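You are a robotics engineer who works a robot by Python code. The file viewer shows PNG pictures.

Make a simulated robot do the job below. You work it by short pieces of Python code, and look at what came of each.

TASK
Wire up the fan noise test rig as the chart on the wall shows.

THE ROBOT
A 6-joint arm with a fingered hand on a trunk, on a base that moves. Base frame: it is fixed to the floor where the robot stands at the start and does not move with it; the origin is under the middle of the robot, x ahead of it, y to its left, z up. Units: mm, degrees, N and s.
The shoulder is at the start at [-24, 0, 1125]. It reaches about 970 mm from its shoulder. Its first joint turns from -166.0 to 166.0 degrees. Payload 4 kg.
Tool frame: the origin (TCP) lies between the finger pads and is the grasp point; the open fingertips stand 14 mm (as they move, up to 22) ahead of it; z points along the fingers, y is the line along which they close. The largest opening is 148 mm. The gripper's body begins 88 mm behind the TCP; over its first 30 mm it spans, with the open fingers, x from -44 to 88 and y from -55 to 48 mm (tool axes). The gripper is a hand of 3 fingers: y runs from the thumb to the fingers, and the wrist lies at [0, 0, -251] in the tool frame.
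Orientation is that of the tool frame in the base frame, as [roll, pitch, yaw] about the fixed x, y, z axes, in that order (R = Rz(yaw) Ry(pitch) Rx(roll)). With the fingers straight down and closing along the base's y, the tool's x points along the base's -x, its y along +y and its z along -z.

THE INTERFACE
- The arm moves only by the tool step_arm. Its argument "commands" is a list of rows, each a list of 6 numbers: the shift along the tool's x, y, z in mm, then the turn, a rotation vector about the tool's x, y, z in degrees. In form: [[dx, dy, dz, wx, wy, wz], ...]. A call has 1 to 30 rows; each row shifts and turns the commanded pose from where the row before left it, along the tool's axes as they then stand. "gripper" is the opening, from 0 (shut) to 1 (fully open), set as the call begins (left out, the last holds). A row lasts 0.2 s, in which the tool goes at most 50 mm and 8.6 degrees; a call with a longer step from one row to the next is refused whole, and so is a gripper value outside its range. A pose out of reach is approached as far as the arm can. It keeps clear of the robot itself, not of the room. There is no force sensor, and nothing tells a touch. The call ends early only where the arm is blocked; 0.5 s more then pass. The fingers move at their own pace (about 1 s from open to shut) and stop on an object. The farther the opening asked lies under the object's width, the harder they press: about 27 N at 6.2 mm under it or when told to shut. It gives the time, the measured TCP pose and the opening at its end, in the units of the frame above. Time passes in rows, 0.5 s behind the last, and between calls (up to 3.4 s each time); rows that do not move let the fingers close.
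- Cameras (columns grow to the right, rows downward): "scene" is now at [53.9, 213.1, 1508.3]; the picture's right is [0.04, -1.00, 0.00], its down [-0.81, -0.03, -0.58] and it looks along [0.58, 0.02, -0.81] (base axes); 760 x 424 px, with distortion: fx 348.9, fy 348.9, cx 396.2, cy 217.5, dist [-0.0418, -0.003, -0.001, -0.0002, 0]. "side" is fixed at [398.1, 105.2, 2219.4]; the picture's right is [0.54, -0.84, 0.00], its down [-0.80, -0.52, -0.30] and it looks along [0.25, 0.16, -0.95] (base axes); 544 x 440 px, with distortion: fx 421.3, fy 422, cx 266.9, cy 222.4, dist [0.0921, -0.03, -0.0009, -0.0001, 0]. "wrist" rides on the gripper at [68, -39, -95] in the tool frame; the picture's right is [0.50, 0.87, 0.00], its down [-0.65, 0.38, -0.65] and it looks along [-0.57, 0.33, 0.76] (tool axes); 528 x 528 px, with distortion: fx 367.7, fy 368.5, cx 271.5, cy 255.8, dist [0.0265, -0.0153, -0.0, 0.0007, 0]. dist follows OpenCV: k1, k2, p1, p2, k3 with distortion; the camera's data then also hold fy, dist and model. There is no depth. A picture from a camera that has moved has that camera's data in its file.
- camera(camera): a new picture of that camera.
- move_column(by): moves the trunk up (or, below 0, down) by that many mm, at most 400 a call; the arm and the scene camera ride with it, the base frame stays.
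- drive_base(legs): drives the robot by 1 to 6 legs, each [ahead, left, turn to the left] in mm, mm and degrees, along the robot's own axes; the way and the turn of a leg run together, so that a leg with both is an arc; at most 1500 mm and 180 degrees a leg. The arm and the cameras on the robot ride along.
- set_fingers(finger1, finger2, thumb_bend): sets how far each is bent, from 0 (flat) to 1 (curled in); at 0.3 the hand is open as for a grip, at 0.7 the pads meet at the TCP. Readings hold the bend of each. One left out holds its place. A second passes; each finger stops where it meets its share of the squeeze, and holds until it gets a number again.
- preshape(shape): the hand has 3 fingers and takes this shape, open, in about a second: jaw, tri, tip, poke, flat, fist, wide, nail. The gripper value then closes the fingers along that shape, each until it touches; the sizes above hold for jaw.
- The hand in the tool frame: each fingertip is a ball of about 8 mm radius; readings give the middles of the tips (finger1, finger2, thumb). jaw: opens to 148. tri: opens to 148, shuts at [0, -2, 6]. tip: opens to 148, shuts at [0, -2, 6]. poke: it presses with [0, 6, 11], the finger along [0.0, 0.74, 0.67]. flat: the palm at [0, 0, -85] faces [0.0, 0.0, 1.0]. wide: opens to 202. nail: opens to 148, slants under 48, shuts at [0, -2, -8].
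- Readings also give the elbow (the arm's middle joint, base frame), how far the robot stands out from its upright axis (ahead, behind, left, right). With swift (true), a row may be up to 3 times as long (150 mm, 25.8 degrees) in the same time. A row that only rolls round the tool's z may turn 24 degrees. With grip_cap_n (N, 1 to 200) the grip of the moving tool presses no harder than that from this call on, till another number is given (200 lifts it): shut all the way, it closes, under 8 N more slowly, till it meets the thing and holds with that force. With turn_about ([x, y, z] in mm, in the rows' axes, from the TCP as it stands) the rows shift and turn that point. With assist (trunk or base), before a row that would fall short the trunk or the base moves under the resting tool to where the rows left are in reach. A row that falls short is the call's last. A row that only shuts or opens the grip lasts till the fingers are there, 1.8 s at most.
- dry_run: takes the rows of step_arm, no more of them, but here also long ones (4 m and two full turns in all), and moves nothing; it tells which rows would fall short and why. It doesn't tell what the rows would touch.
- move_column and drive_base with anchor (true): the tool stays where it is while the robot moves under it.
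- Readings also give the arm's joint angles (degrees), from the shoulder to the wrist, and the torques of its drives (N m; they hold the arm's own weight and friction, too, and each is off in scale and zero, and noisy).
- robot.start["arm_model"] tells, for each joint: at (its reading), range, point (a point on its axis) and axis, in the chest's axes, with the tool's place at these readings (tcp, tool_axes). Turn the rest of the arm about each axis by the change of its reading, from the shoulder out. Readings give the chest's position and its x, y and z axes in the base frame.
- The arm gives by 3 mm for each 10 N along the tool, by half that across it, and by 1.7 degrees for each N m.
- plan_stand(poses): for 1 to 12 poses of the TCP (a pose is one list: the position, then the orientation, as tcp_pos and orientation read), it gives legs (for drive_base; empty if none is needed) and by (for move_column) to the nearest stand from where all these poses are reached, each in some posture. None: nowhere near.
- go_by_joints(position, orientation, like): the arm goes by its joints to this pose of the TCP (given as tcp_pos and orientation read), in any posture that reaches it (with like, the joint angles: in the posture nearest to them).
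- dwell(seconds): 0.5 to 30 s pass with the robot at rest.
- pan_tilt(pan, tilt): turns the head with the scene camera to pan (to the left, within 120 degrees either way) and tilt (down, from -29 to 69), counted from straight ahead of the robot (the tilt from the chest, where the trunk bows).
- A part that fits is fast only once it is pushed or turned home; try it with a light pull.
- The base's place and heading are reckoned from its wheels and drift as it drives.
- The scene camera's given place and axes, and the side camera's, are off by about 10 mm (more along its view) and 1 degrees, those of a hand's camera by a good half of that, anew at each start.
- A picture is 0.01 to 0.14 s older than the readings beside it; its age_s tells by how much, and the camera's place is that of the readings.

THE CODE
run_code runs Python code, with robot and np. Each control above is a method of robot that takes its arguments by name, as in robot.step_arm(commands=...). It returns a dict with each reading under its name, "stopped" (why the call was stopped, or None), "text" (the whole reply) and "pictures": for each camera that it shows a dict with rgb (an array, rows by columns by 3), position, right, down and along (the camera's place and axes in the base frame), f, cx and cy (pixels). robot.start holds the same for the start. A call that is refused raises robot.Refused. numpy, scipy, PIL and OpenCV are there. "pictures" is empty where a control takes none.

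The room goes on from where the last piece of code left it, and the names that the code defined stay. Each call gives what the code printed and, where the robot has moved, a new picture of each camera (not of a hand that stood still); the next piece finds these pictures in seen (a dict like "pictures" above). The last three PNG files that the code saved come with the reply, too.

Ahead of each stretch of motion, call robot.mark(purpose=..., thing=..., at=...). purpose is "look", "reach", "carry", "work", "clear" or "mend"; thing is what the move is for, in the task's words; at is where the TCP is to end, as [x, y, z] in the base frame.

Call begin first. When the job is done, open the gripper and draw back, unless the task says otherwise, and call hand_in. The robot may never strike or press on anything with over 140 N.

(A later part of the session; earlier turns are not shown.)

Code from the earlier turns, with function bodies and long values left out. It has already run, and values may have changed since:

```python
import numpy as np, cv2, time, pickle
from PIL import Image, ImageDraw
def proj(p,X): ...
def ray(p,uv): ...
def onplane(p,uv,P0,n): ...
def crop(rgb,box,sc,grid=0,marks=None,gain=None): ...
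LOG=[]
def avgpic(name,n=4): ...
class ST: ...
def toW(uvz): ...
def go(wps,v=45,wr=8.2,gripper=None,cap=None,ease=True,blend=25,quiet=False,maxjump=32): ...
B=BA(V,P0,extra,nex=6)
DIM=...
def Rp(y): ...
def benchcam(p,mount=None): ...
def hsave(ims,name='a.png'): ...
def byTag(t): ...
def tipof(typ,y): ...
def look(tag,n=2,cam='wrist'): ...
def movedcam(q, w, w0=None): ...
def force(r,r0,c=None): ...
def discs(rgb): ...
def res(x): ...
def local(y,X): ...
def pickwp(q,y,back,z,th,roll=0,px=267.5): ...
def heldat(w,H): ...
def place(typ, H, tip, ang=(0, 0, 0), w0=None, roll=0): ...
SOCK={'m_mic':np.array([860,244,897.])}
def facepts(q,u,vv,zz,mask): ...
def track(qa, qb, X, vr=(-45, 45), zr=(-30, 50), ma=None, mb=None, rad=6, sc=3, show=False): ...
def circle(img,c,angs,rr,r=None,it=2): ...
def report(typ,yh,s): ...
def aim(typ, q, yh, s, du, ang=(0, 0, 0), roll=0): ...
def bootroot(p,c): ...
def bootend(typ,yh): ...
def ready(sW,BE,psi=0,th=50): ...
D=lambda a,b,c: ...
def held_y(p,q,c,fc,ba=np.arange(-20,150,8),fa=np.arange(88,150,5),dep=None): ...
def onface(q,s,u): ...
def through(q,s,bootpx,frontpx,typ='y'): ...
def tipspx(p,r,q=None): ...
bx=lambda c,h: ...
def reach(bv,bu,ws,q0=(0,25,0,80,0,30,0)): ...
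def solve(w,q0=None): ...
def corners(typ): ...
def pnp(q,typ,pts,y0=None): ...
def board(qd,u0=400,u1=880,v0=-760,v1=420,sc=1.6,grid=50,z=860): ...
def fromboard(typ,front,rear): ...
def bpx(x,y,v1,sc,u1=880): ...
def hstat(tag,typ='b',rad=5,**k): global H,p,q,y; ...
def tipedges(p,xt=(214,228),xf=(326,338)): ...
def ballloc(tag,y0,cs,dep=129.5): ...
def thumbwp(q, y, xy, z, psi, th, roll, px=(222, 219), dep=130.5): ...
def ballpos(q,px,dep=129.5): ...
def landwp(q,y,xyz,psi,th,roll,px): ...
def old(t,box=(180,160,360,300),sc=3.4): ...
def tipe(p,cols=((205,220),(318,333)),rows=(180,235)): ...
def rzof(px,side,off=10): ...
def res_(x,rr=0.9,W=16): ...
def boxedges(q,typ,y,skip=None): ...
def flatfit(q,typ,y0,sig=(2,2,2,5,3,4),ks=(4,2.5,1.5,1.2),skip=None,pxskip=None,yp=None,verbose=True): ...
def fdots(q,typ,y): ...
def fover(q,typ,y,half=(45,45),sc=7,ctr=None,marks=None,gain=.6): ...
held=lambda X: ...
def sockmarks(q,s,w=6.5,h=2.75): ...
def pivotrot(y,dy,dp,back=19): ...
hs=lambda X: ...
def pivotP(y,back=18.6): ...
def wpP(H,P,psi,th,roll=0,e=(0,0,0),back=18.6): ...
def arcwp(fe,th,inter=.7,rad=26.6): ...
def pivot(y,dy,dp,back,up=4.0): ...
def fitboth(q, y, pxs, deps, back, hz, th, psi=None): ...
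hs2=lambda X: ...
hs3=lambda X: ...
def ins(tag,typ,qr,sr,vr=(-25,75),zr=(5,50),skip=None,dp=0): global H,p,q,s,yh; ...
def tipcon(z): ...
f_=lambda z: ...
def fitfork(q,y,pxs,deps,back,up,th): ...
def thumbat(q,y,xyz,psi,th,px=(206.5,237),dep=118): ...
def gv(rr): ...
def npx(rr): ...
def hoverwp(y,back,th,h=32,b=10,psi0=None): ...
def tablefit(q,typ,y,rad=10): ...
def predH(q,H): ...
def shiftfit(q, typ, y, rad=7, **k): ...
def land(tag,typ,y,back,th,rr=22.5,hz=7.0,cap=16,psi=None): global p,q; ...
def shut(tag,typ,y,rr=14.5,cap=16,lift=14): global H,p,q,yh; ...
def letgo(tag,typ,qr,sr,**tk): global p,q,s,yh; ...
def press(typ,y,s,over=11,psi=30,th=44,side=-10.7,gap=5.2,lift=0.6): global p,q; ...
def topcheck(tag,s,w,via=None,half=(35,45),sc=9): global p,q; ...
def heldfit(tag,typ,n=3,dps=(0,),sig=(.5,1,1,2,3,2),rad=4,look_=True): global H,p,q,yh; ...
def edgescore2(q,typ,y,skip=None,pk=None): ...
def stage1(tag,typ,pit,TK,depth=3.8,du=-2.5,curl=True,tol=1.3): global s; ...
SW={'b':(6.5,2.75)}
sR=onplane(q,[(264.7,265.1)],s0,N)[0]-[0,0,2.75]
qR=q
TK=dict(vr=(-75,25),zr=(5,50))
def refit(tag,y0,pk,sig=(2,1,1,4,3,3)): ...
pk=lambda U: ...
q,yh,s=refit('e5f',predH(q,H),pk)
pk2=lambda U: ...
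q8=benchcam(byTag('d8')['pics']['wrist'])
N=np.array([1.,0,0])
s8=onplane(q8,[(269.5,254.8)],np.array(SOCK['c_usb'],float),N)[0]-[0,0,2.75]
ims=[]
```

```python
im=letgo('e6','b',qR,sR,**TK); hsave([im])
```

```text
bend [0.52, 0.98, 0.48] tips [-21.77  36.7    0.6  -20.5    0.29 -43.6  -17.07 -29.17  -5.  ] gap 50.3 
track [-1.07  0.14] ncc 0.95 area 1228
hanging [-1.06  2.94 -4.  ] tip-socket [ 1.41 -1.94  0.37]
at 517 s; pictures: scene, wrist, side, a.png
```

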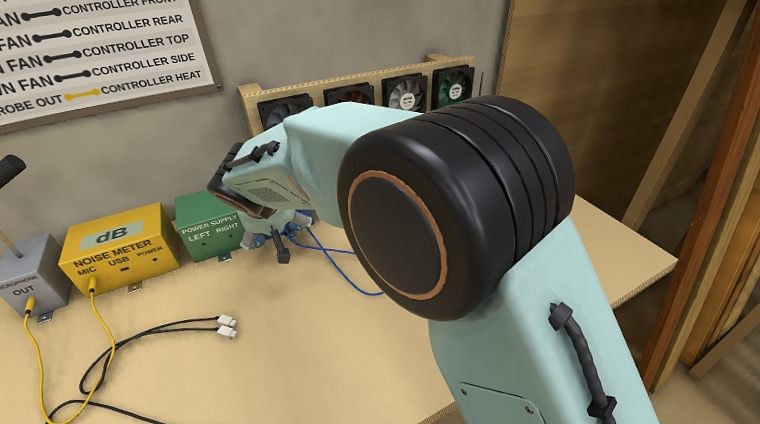

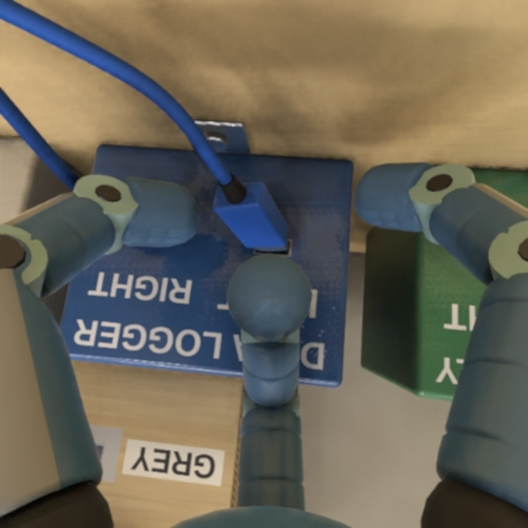

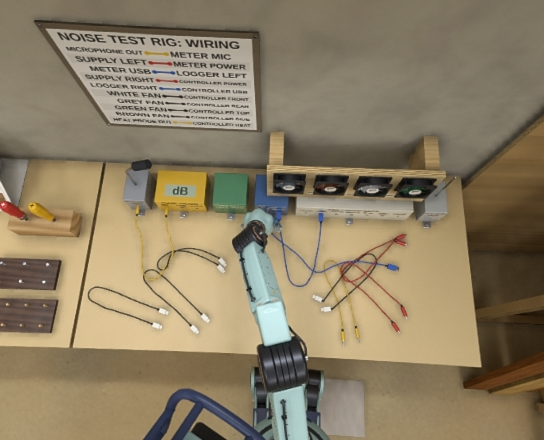

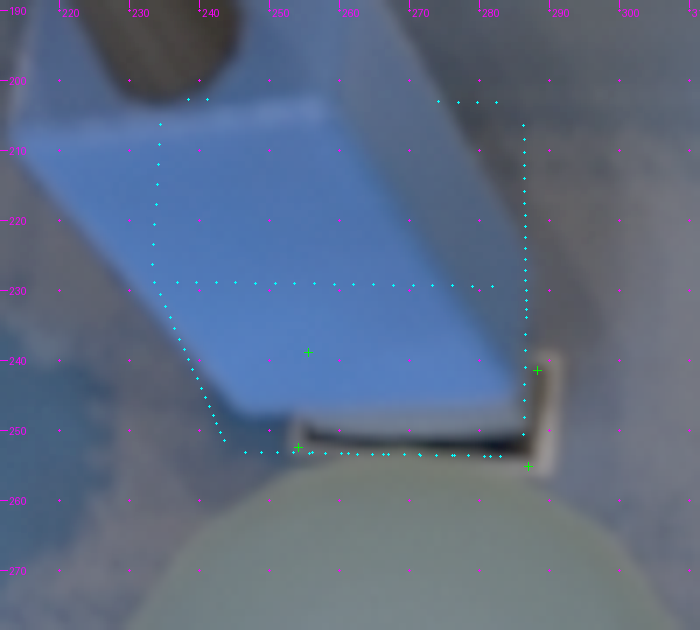

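```python
def hangfit(q,typ,s,yaws=(-14,-7,0,7,14),pits=(6,12),pk=None,d0=2.5):
    D=DIM[typ]; best=None; pk=pk or (lambda U:(np.hypot(U[:,0]-268,U[:,1]-297)<44))
    for yw in yaws:
        for pit in pits:
            y0=np.r_[0,0,0,yw,pit,0.]; y0[:3]=s+[d0,0,0]-D['Lp']*Rp(y0)[:,0]
            y1=shiftfit(q,typ,y0,rad=3,sig=(1.5,.8,.8,5,5,4),ks=(3,2,1.5,1.2),pxskip=pk,verbose=False); sc=edgescore2(q,typ,y1,None,pk)-2*np.linalg.norm((tipof(typ,y1)-s)[1:])
            if best is None or sc>best[0]: best=(sc,y1)
    print('hanging',best[1][3:],'tip-socket',tipof(typ,best[1])-s,'score',best[0]); return best[1]
yh=hangfit(q,'b',s); hsave([fover(q,'b',yh,(55,50),8,marks=sockmarks(q,s))])
yS,sS,qS=yh.copy(),s.copy(),q
L=DIM['b']['L']; g=thumbat(q,yh,(-L-15,-12.5,0),30,44); print(g,ST.w)
```

```text
hanging [16.22 11.82 -3.5 ] tip-socket [-1.38  0.89 -0.09] score 27.724427405420354
[803.48 -89.63 889.54  30.    44.     0.  ] [833.02 -80.95 901.89  -3.88  37.31  -6.27]
at 517 s; pictures: a.png
```

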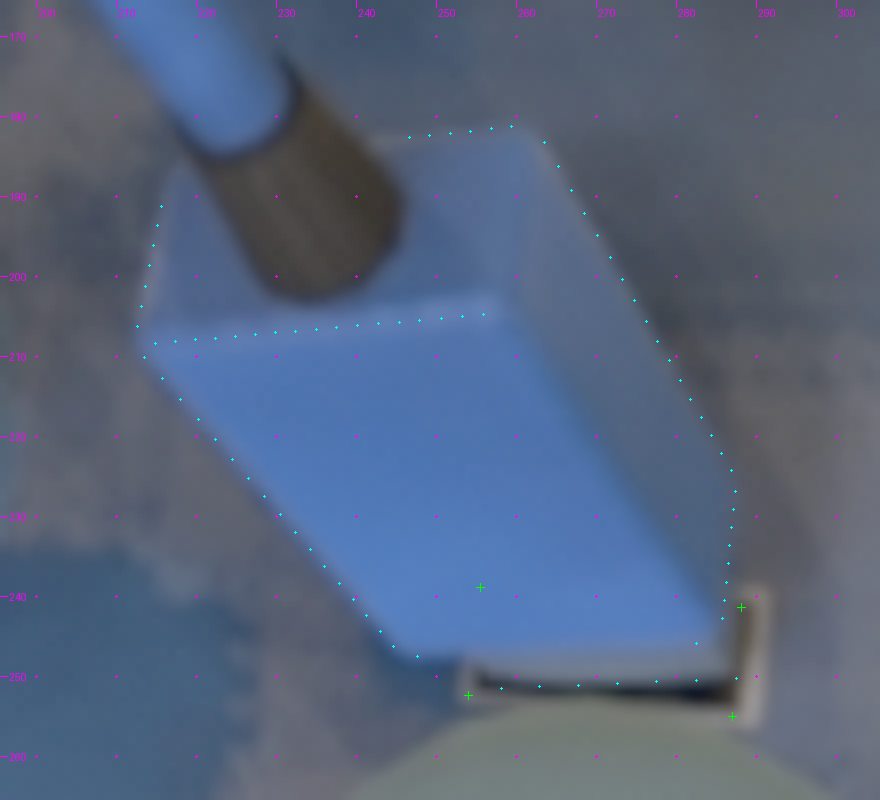

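```python
robot.mark(purpose='reach',thing='blue plug, to press it home',at=list(np.round(toW(g[:3]),0)))
go([ST.w+[-21,0,1,0,0,0]],v=10)
go([g+[-3,-6,3,-12,-2,0],g],v=8,wr=4.5,gripper=gv(22.5),maxjump=36)
p,_=look('e7',3); q=benchcam(p); s=track(qS,q,sS,**TK); y1=yS.copy(); y1[:3]+=s-sS
y2=flatfit(q,'b',y1,sig=(1,1,1,4,4,3),ks=(3,2,1.5),pxskip=lambda U:U[:,0]<232,verbose=False); print(y1,y2)
print('thumb in plug frame',(ballpos(q,(206.5,237),118)-y2[:3])@Rp(y2))
hsave([fover(q,'b',y2,(70,50),7,ctr=(235,240),marks=sockmarks(q,s))])
```

```text
t 518.1 4 rows; at [812.02 -80.95 902.89  -3.88  37.31  -6.27] err [-1.25  3.3  -0.42  0.16 -0.27  0.32] q [-17.1, 19.3, 0.0, 89.0, -39.8, 30.7, -14.6]
t 520.6 10 rows; at [803.48 -89.63 889.54  30.    44.     0.  ] err [-3.33  1.97  1.57 -0.07 -0.01  0.44] q [-3.2, 16.9, 0.0, 97.6, 57.2, 22.7, -136.4]
track [ 2.34 -0.66] ncc 0.96 area 1058
[847.49 -78.89 894.39  16.22  11.82  -3.5 ] [847.2  -78.27 893.4   20.11  10.69  -6.47]
thumb in plug frame [-43.35 -12.55  -0.92]
at 521 s; pictures: scene, wrist, side, a.png
```

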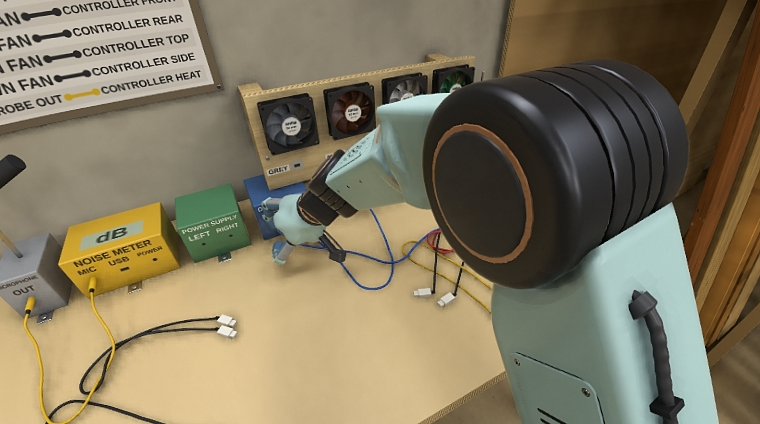

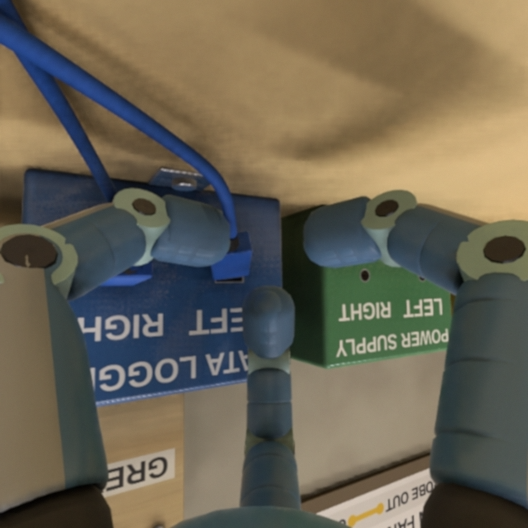

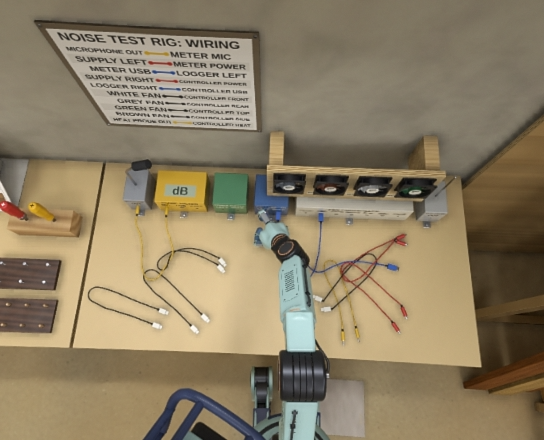

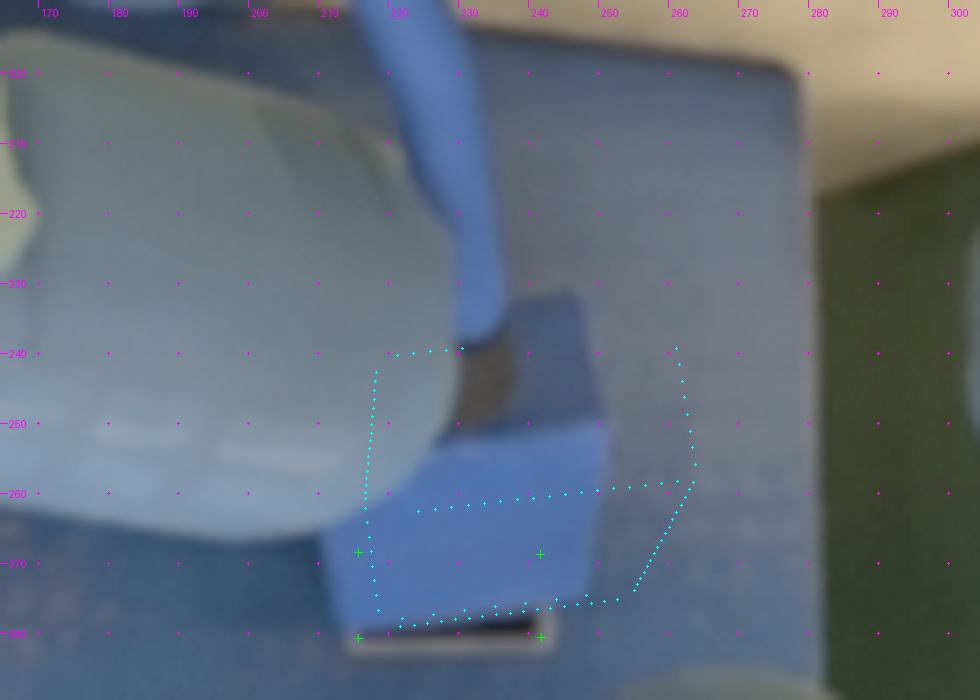

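```python
pkt=lambda U:(np.hypot(U[:,0]-200,U[:,1]-237)<33)|((U[:,0]<238)&(U[:,1]<250))
y2=hangfit(q,'b',s,yaws=(20,26,32),pits=(12,18),pk=pkt,d0=-1)
print('thumb in plug frame',(ballpos(q,(206.5,237),118)-y2[:3])@Rp(y2))
hsave([fover(q,'b',y2,(50,45),10,ctr=(230,250),marks=sockmarks(q,s))])
```

```text
hanging [24.38 16.49 -7.6 ] tip-socket [ 0.5   0.73 -0.09] score 32.00897352790779
thumb in plug frame [-45.63  -7.28   4.34]
at 521 s; pictures: a.png
```

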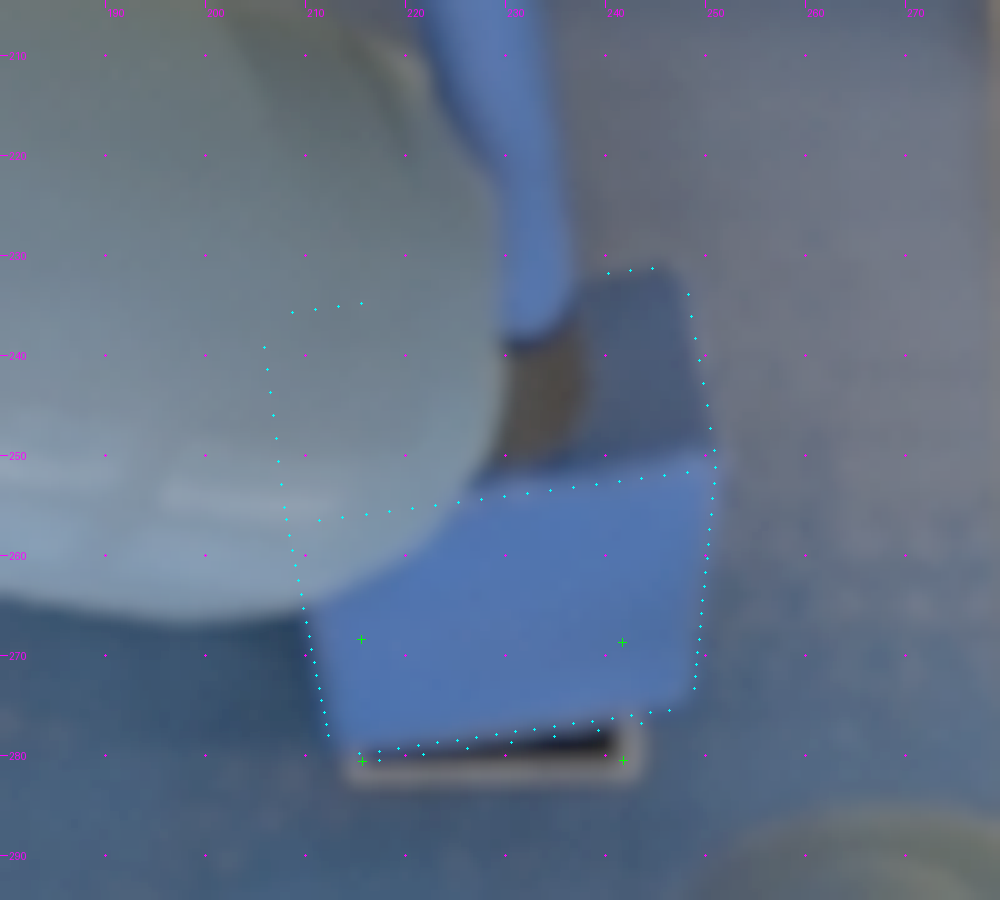

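```python
L=DIM['b']['L']; R_=9.3
def atp(q,s,pit,yaw,du,xyz,typ='b',psi=30,th=44):
    z=np.r_[0,0,0,yaw,pit,0.]; z[:3]=s+(du-DIM[typ]['Lp'])*Rp(z)[:,0]; return thumbat(q,z,xyz,psi,th)
ws=[atp(q,s,16,24,.5,(-L-R_-4,-12,1.5)),atp(q,s,16,24,.5,(-L-R_-.5,-11.5,-2)),atp(q,s,11,16,.5,(-L-R_+1.5,-10.7,-2.5)),atp(q,s,6,7,.5,(-L-R_+2.5,-10.5,-2.5))]
print(np.array(ws)); r0=ST.r
robot.mark(purpose='work',thing='blue plug into LOGGER LEFT',at=list(np.round(toW(ws[-1][:3]),0)))
go(ws,v=[3,3,2.5,2.5],blend=2)
p,_=look('e8',3); q=benchcam(p); s=track(qS,q,sS,**TK)
y2=hangfit(q,'b',s,yaws=(2,9,16),pits=(4,10,15),pk=pkt,d0=1); print('F',force(ST.r,r0)[0],'thumb in plug frame',(ballpos(q,(206.5,237),118)-y2[:3])@Rp(y2))
hsave([fover(q,'b',y2,(55,45),10,ctr=(230,250),marks=sockmarks(q,s))])
```

```text
[[810.   -92.71 887.77  30.    44.     0.  ]
 [813.75 -90.49 885.37  30.    44.     0.  ]
 [810.9  -84.37 889.06  30.    44.     0.  ]
 [808.14 -78.02 892.87  30.    44.     0.  ]]
t 523.2 12 rows; at [808.14 -78.02 892.87  30.    44.     0.  ] err [-4.67  0.77  0.93 -0.41  0.04  0.51] q [-4.4, 17.4, 0.0, 96.5, 54.7, 22.0, -133.0]
track [ 1.53 -0.06] ncc 0.96 area 755
hanging [ 3.59  9.61 -1.05] tip-socket [ 1.59 -0.07 -0.29] score 21.73187949561111
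F [ 0.5  -0.2   0.44] thumb in plug frame [-36.76 -13.71  -0.73]
at 523 s; pictures: scene, wrist, side, a.png
```

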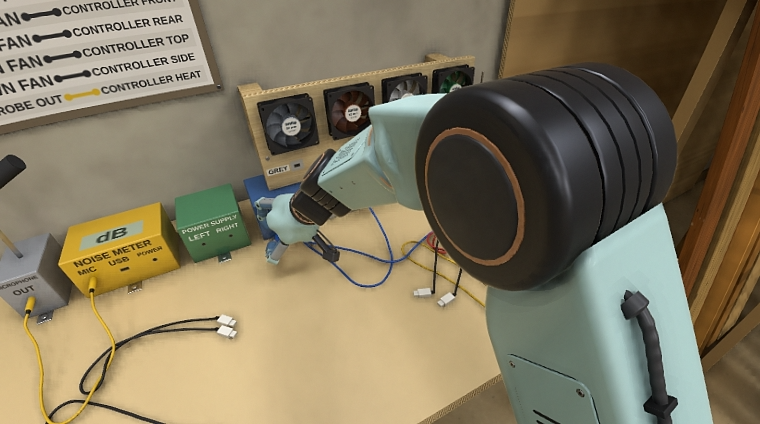

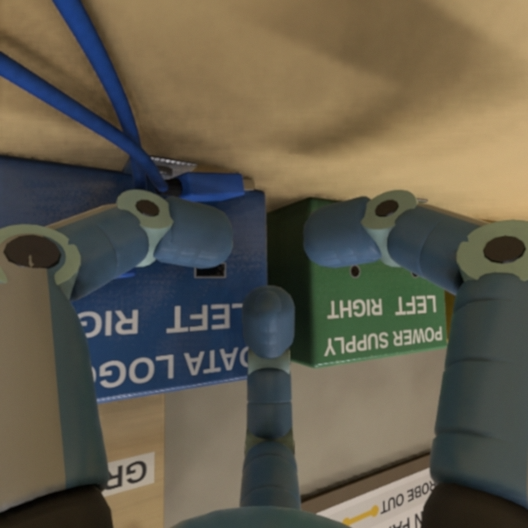

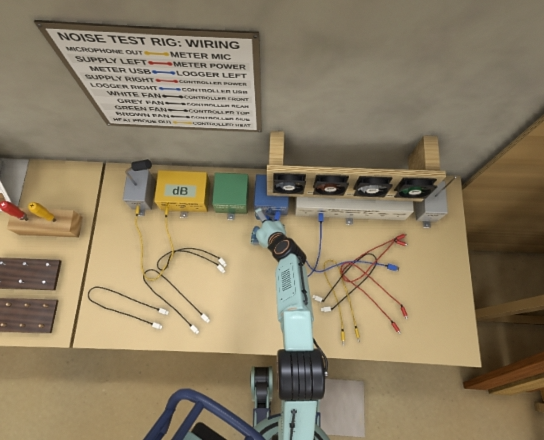

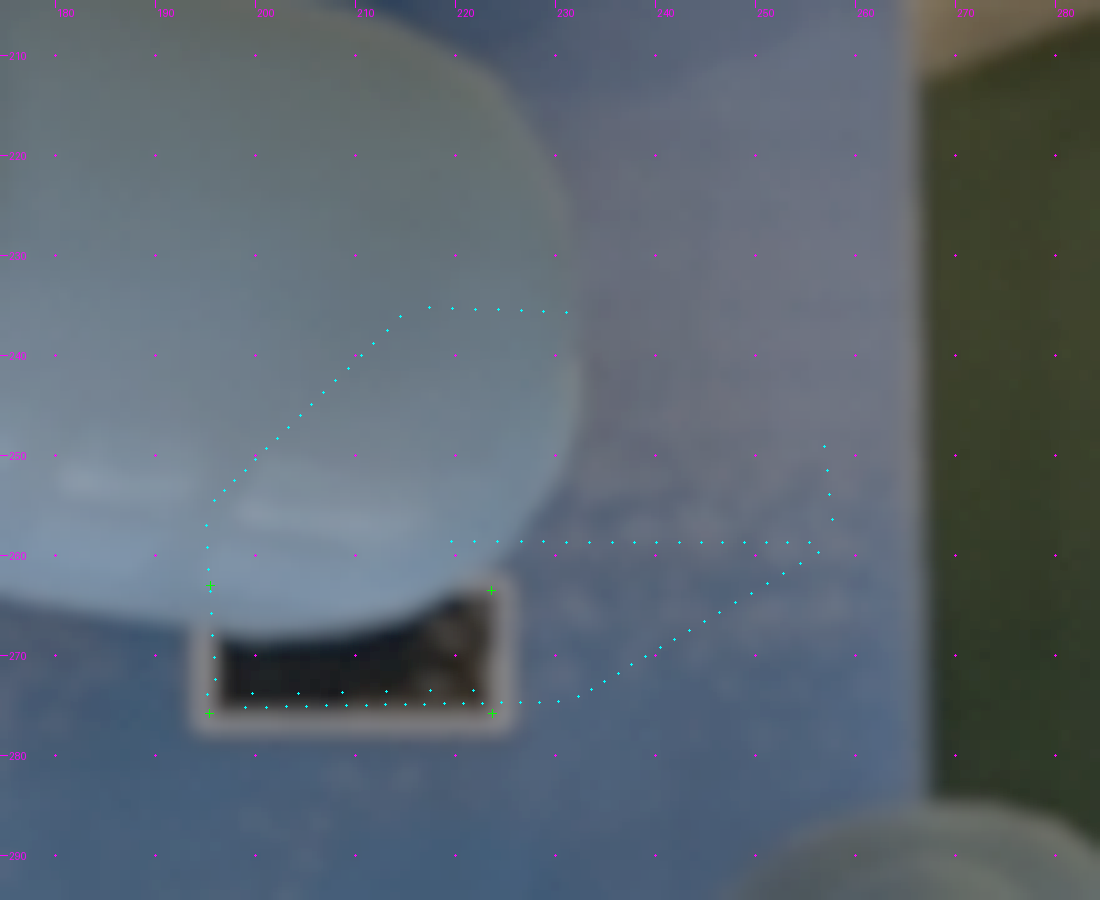

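```python
w=np.array([778,-105,915,0,24,0.])
robot.mark(purpose='mend',thing='blue plug',at=list(np.round(toW(w[:3]),0)))
go([ST.w+[-12,-3,10,-6,-4,0],w],v=18,wr=5,maxjump=36)
p,_=look('e9',3); q=benchcam(p)
im=board(q,700,880,-220,-20,5,grid=20); im.save('a.png')
```

```text
t 525.6 9 rows; at [ 778. -105.  915.    0.   24.    0.] err [ 0.02  0.75  2.81  0.09  0.12 -0.13] q [-10.8, 17.0, 0.0, 85.2, -8.8, 41.9, -46.0]
at 526 s; pictures: scene, wrist, side, a.png
```

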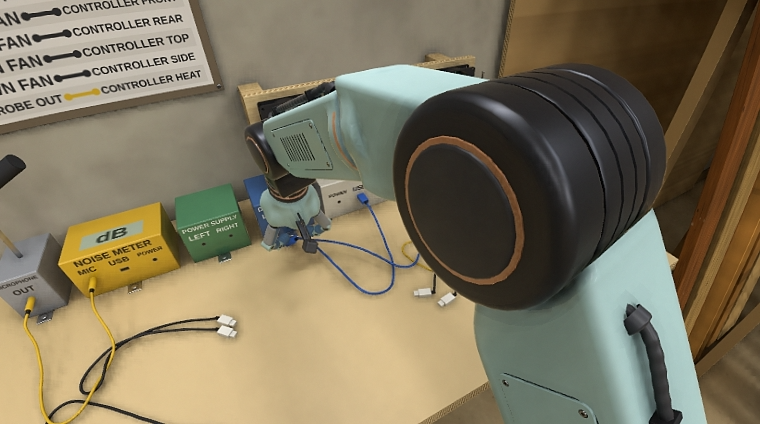

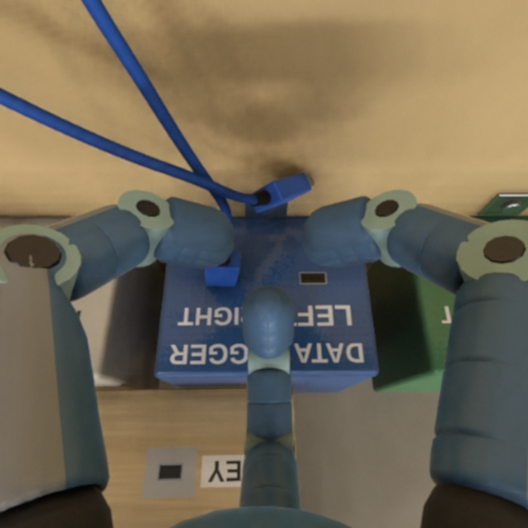

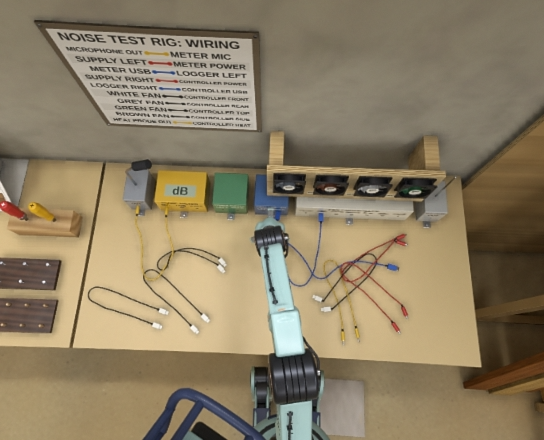

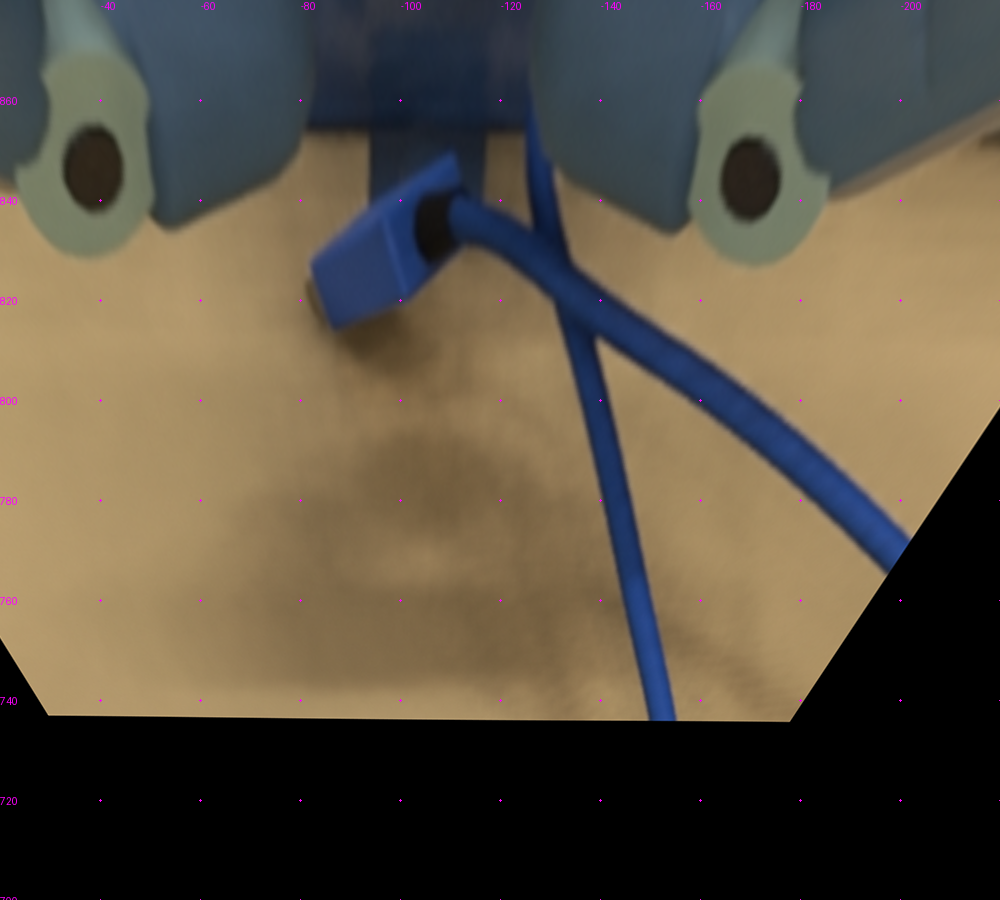

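```python
q8=benchcam(byTag('e8')['pics']['wrist'])
def tri(pairs):
    A=np.zeros((3,3)); b=np.zeros(3)
    for qq,px in pairs:
        d=ray(qq,[px])[0]; d/=np.linalg.norm(d); M=np.eye(3)-np.outer(d,d); A+=M; b+=M@qq['position']
    X=np.linalg.solve(A,b); return X,[np.round(proj(qq,X[None])[0]-px,1) for qq,px in pairs]
hsave([crop(q8['rgb'],(130,140,270,230),6,grid=10,gain=.6),crop(q['rgb'],(190,150,330,240),6,grid=10,gain=.6)])
```

```text
at 526 s; pictures: a.png
```

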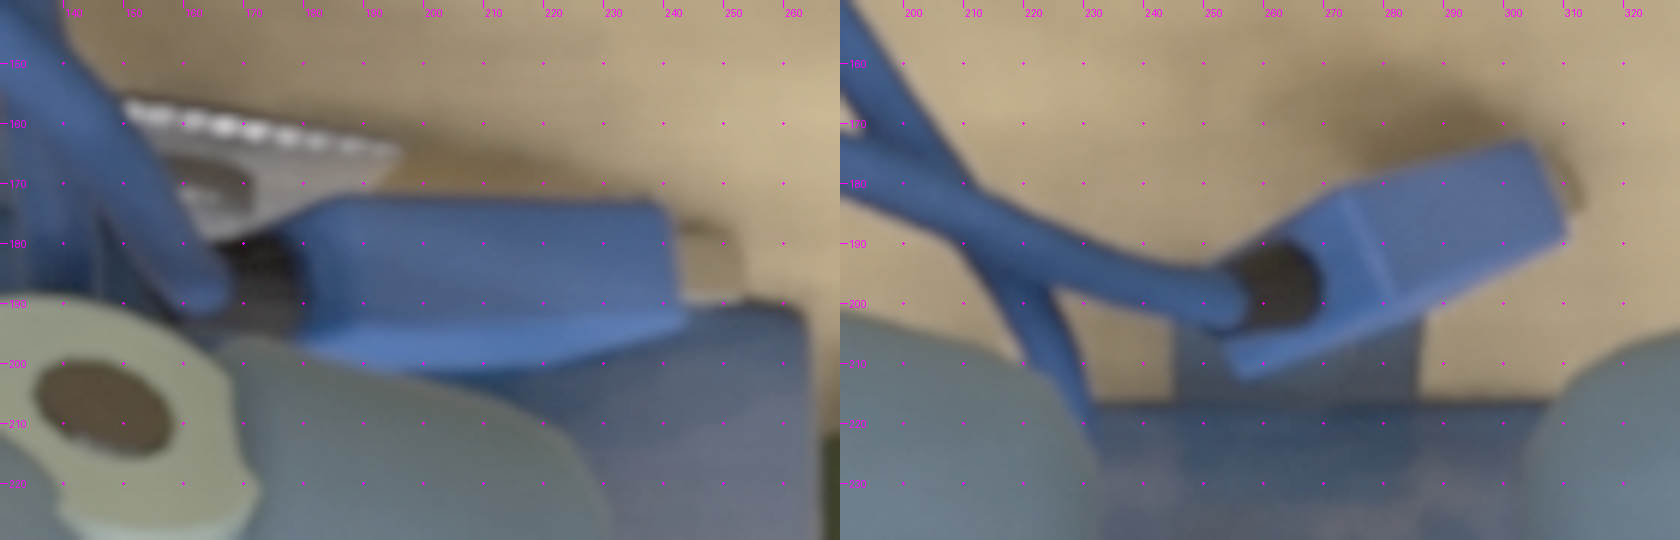

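```python
for nm,a,b in [('front-low',(240,173),(304,173)),('front-top',(244,193),(311,189)),('rear-low',(184,171.5),(273,180.5)),('rear-top',(188,194),(282,200.5)),('bootend',(161,188),(252,200))]:
    print(nm,tri([(q8,a),(q,b)]))
y0=np.r_[820,-83,865,60,-15,0.]
from scipy.optimize import least_squares
D=DIM['b']; C=np.array([[0,8,-4.45],[0,8,4.45],[-28.1,8,-4.45],[-28.1,8,4.45]])
```

```text
front-low (array([802.25, -88.31, 869.78]), [array([ 1.6, -1.2]), array([-0.9,  1.1])])
front-top (array([807.04, -84.92, 874.58]), [array([ 1. , -0.7]), array([-0.6,  0.7])])
rear-low (array([ 809.66, -102.52,  868.84]), [array([ 4.4, -2.7]), array([-2.6,  2.3])])
rear-top (array([819.59, -98.27, 873.  ]), [array([ 3.9, -2.4]), array([-2.4,  2.1])])
bootend (array([ 812.78, -110.46,  875.35]), [array([-2. ,  1.3]), array([ 1.1, -1. ])])
at 526 s; pictures: none, as the robot has not moved
```

```python
C=np.array([[0,7.7,-4.2],[0,7.7,4.2],[-28.1,7.7,-4.2],[-28.1,7.7,4.2],[-28.1,-7.7,4.2],[-28.1,-7.7,-4.2]])
U=np.array([(304,173),(311,189),(273,180.5),(282,200.5),(256,212),(249,194)])
for yw in (40,60,80):
    r_=least_squares(lambda y:(proj(q,C@Rp(y).T+y[:3])-U).ravel(),np.r_[820,-83,865,yw,-15,0.]); print(r_.x,np.abs(r_.fun).max())
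y=flatfit(q,'b',r_.x,sig=(5,3,3,5,5,5),ks=(2,1.5,1.2),verbose=False); print(y,(C@Rp(y).T+y[:3]),tipof('b',y))
hsave([fover(q,'b',y,(50,35),8),fover(q8,'b',y,(60,35),8)])
qd=benchcam(avgpic('side'),B['mount']['side']); board(qd,400,880,-700,300,1.8).save('b.png')
```

```text
[825.32 -90.06 860.12  42.38 -37.02   1.33] 0.9818041913251818
[825.32 -90.06 860.12  42.38 -37.02   1.33] 0.9818123817979085
[825.32 -90.06 860.12  42.38 -37.02   1.33] 0.981816542033016
[822.13 -90.16 862.52  42.85 -36.93  -0.45] [[ 815.04  -86.28  859.12]
 [ 818.7   -82.8   865.83]
 [ 798.57 -101.56  876.  ]
 [ 802.23  -98.08  882.72]
 [ 812.75 -109.32  882.81]
 [ 809.1  -112.8   876.1 ]] [826.76 -85.87 857.78]
at 526 s; pictures: a.png, b.png
```

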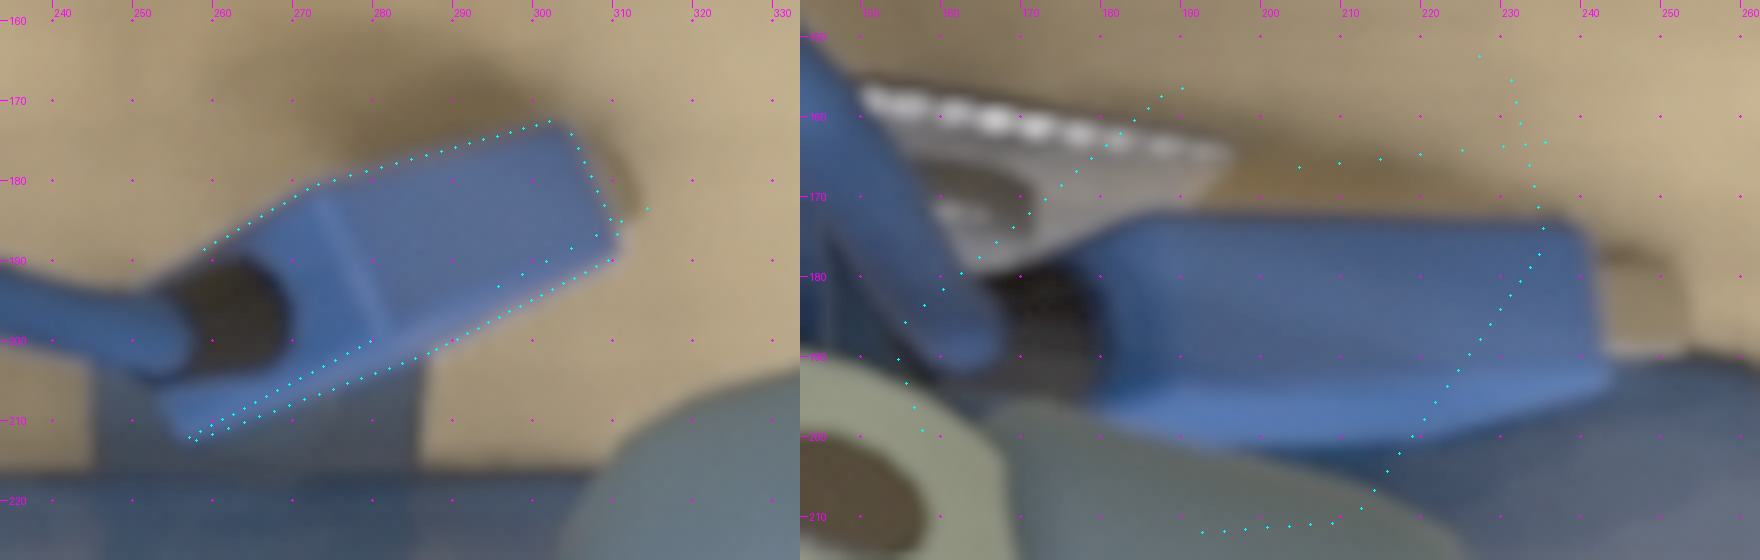

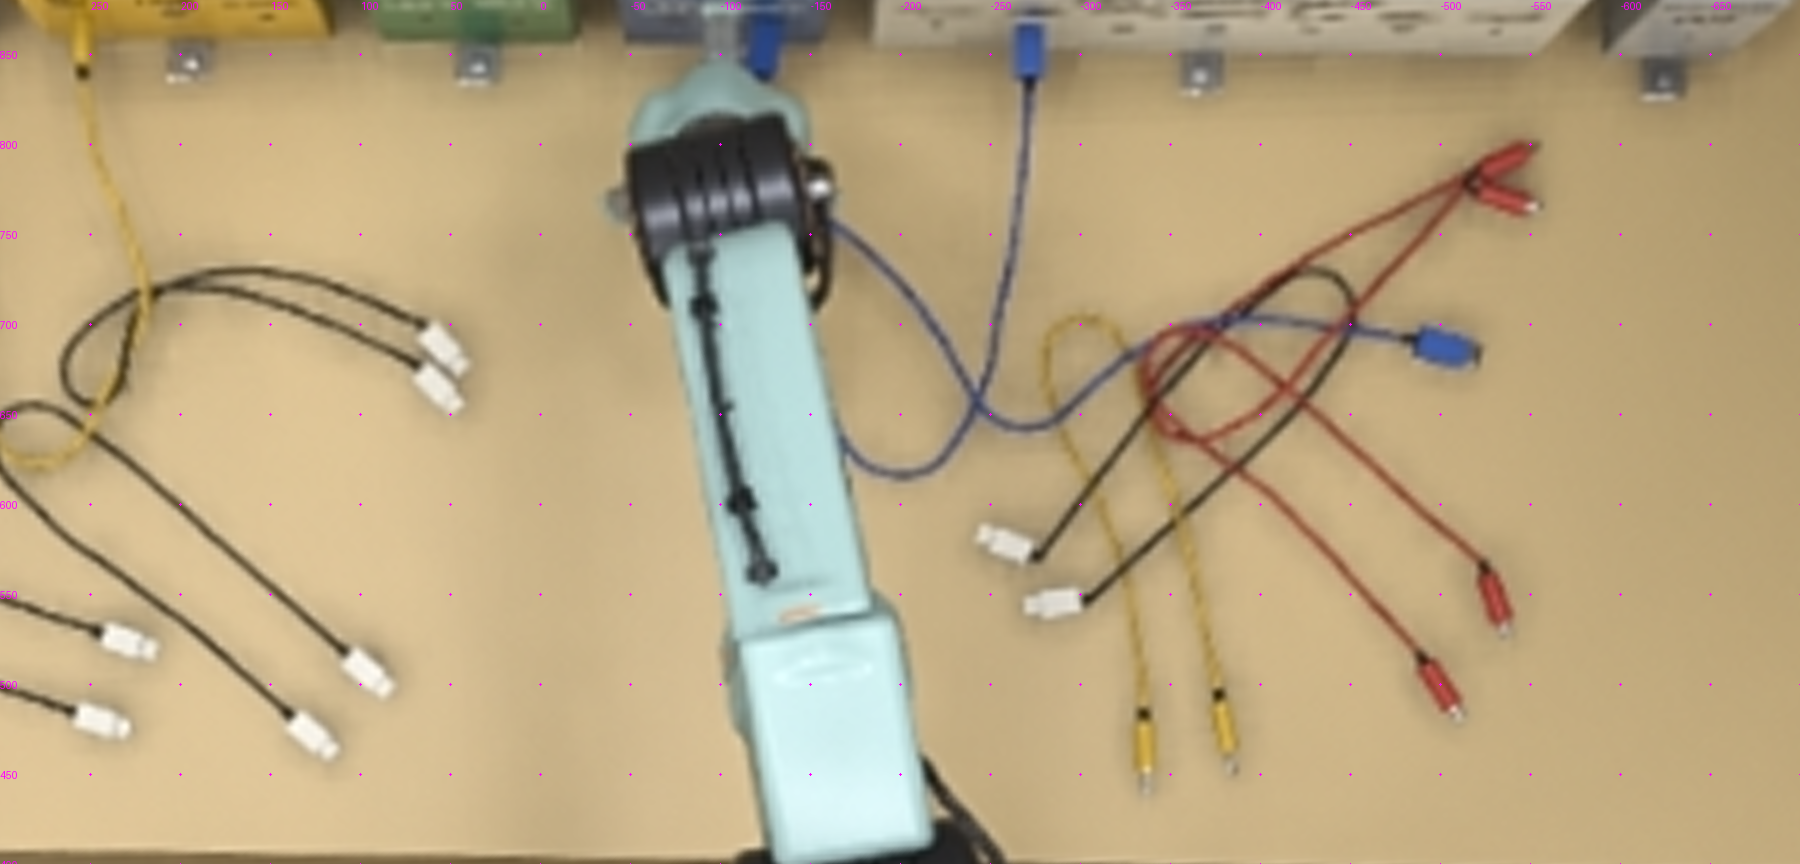

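```python
qs=benchcam(avgpic('scene'),B['mount'].get('scene')) if B['mount'].get('scene') is not None else benchcam(avgpic('scene'))
print(q['position'],qd['position'],qs['position'])
def cordpts(q,cols,rows):
    f=q['rgb'].astype(float); g=(f[...,2]-f[...,0])/(f.sum(2)+1); out=[]
    for x,(a,b) in zip(cols,rows):
        c=np.clip((g[a:b,x]+.18)/.45,0,1); ys=np.arange(a,b); out.append((x,(c*ys).sum()/c.sum(),c.sum()))
    return np.array(out)
cp=cordpts(q,[5,40,80,120,160],[(80,120),(100,135),(115,152),(135,168),(150,180)]); print(cp)
im1=crop(qd['rgb'],(265,200,335,295),9,grid=10); im2=crop(qs['rgb'],(270,195,410,305),7,grid=10)
for im,qq,box,sc in [(im1,qd,(265,200),9),(im2,qs,(270,195),7)]:
    d=ImageDraw.Draw(im)
    for z,col in [(860,'red'),(870,'lime'),(880,'cyan'),(890,'white')]:
        X=onplane(q,cp[:,:2],np.array([0,0,z]),np.array([0,0,1.])); 
        if qq is qd: print(z,X.ravel())
        for u in proj(qq,X): x_,y_=(u-box+.5)*sc; d.ellipse([x_-2,y_-2,x_+2,y_+2],fill=col)
hsave([im1,im2])
```

```text
[ 671.6  -102.44  968.99] [ 396.9  -103.96 2224.12] [ 264.11  -30.64 1349.6 ]
[[  5.    98.53  16.64]
 [ 40.   115.6   15.53]
 [ 80.   133.71  14.57]
 [120.   150.83  13.26]
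 [160.   165.88  12.05]]
860 [ 769.88 -198.67  860.    778.01 -190.68  860.    787.67 -180.04  860.    797.99 -167.72  860.    808.26 -153.28  860.  ]
870 [ 760.86 -189.85  870.    768.24 -182.59  870.    777.02 -172.92  870.    786.4  -161.73  870.    795.72 -148.62  870.  ]
880 [ 751.84 -181.02  880.    758.48 -174.49  880.    766.37 -165.8   880.    774.8  -155.74  880.    783.18 -143.95  880.  ]
890 [ 742.82 -172.19  890.    748.72 -166.4   890.    755.72 -158.68  890.    763.2  -149.75  890.    770.64 -139.29  890.  ]
at 526 s; pictures: a.png
```

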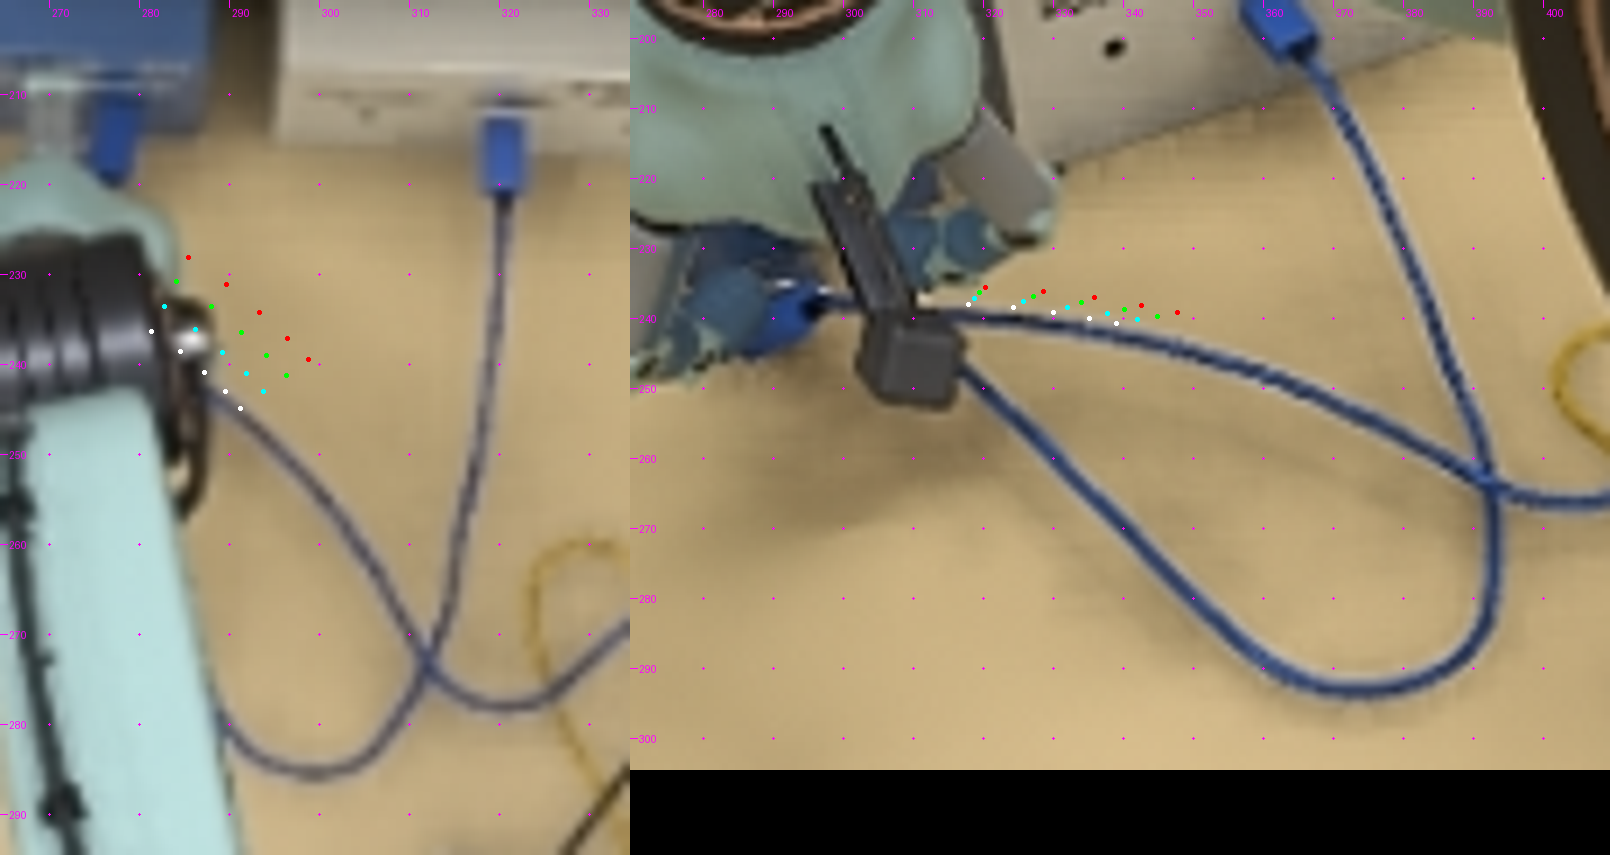

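```python
Pc=np.array([759,-154,890.5])
def pinchwp(q,P,psi,th,rr,roll=0,dep=118):
    w=np.r_[P,psi,th,roll]
    for _ in range(2):
        qq=movedcam(q,w); w[:3]+=P-np.mean([ballpos(qq,px,dep) for px in npx(rr)],0)
    return w
g=pinchwp(q,Pc+[0,0,-2],38,30,22.5); print(g)
robot.mark(purpose='mend',thing='cord of the dropped blue plug',at=list(np.round(toW(g[:3]),0)))
go([g+[-2,-2,20,-6,-1,0],g],v=[16,8],wr=6,maxjump=36)
p,_=look('e10',3); q=benchcam(p); print([ballpos(q,px,118) for px in npx(22.5)], proj(q,Pc[None]))
```

```text
[ 759.96 -153.99  889.83   38.     30.      0.  ]
t 527.8 10 rows; at [ 759.96 -153.99  889.83   38.     30.      0.  ] err [-1.74  1.36  0.93  0.1  -0.12  0.29] q [3.1, 16.0, 0.0, 92.9, 32.7, 40.5, -124.1]
[array([ 770.42, -168.03,  887.85]), array([ 746.27, -137.25,  888.06])] [[262.91 243.64]]
at 528 s; pictures: scene, wrist, side
```

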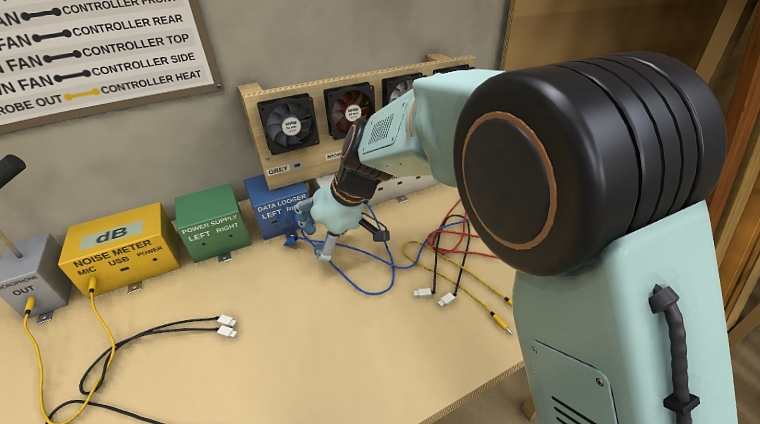

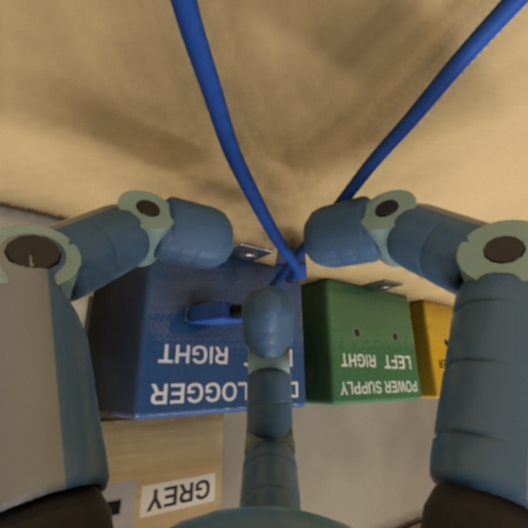

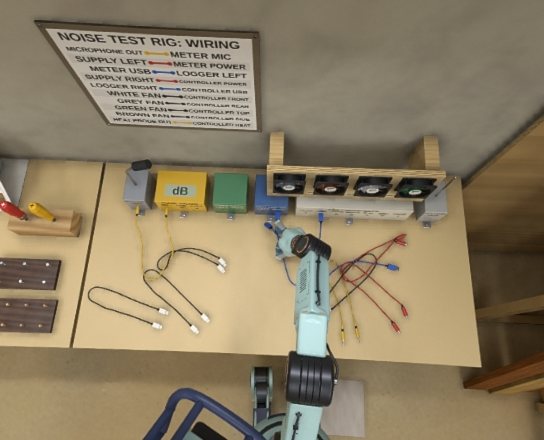

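```python
q9=benchcam(byTag('e9')['pics']['wrist'])
def curvetri(qa,pa,qb,polyb,ds=np.arange(60,260,.25)):
    out=[]; P=np.array(polyb,float); T=np.concatenate([np.linspace(a,b,60) for a,b in zip(P[:-1],P[1:])])
    for px in pa:
        X=np.array([ballpos(qa,px,d) for d in ds]); U=proj(qb,X); e=np.linalg.norm(U[:,None]-T[None],axis=2).min(1); i=e.argmin(); out.append(np.r_[X[i],ds[i],e[i]])
    return np.array(out)
print(curvetri(q,[(228,140),(250,196),(272,238),(290,262)],q9,list(cp[:,:2])+[(200,180),(240,198)]))
print(curvetri(q,[(440,92),(400,135),(347,196),(285,273)],q9,[(91,0),(130,62),(165,120),(200,172),(228,212)]))
```

```text
[[ 744.8  -176.26  869.9   100.     46.41]
 [ 741.27 -171.34  886.79   94.75   14.05]
 [ 745.19 -161.21  894.74  101.      0.21]
 [ 753.2  -147.9   897.    114.      0.13]]
[[ 705.55 -135.32  860.08   98.    154.68]
 [ 716.17 -139.22  868.84  100.75   70.42]
 [ 734.39 -141.12  880.11  109.5     0.44]
 [ 783.07 -124.65  889.43  152.25    0.09]]
at 528 s; pictures: none, as the robot has not moved
```

```python
f=q['rgb'].astype(float); g_=(f[...,2]-f[...,0])
def wid(row,a,b):
    c=g_[row-1:row+2,a:b].mean(0); lo=np.median(np.r_[c[:3],c[-3:]]); hi=np.percentile(c[c>(lo+c.max())/2],50); t=(lo+hi)/2; xs=np.arange(a,b); m=np.clip((c-t)/(hi-lo)*2+.5,0,1); return (m*xs).sum()/m.sum(),m.sum()
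for rows,cx in [((100,140,170,196,220,238),(214,228,239,250,262,272)),((92,135,170,190),(440,400,368,351))]:
    R_=[wid(r,c-20,c+20) for r,c in zip(rows,cx)]; x=np.array([r[0] for r in R_]); sl=np.gradient(x,rows); 
    for r,(x_,w_),s_ in zip(rows,R_,sl):
        ww=w_/np.hypot(1,s_); d=4.1*368/ww; print(r,round(x_,1),round(ww,1),round(d),ballpos(q,(x_,r),d))
crop(q['rgb'],(200,160,400,310),5,grid=10,gain=.7).save('a.png')
```

```text
100 214.7 18.9 80 [ 729.53 -188.87  874.32]
140 227.7 16.3 92 [ 739.26 -179.62  874.65]
170 240.1 15.0 101 [ 745.32 -171.89  877.29]
196 253.1 13.6 111 [ 752.85 -162.22  878.87]
220 265.7 12.1 124 [ 761.84 -150.64  880.34]
238 276.1 11.4 133 [ 767.54 -141.63  882.9 ]
92 433.7 15.2 99 [ 706.93 -135.75  859.29]
135 396.7 14.0 108 [ 719.86 -134.41  864.42]
170 366.2 12.1 125 [ 737.04 -126.55  864.47]
190 350.5 11.1 136 [ 748.02 -121.8   865.58]
at 528 s; pictures: a.png
```

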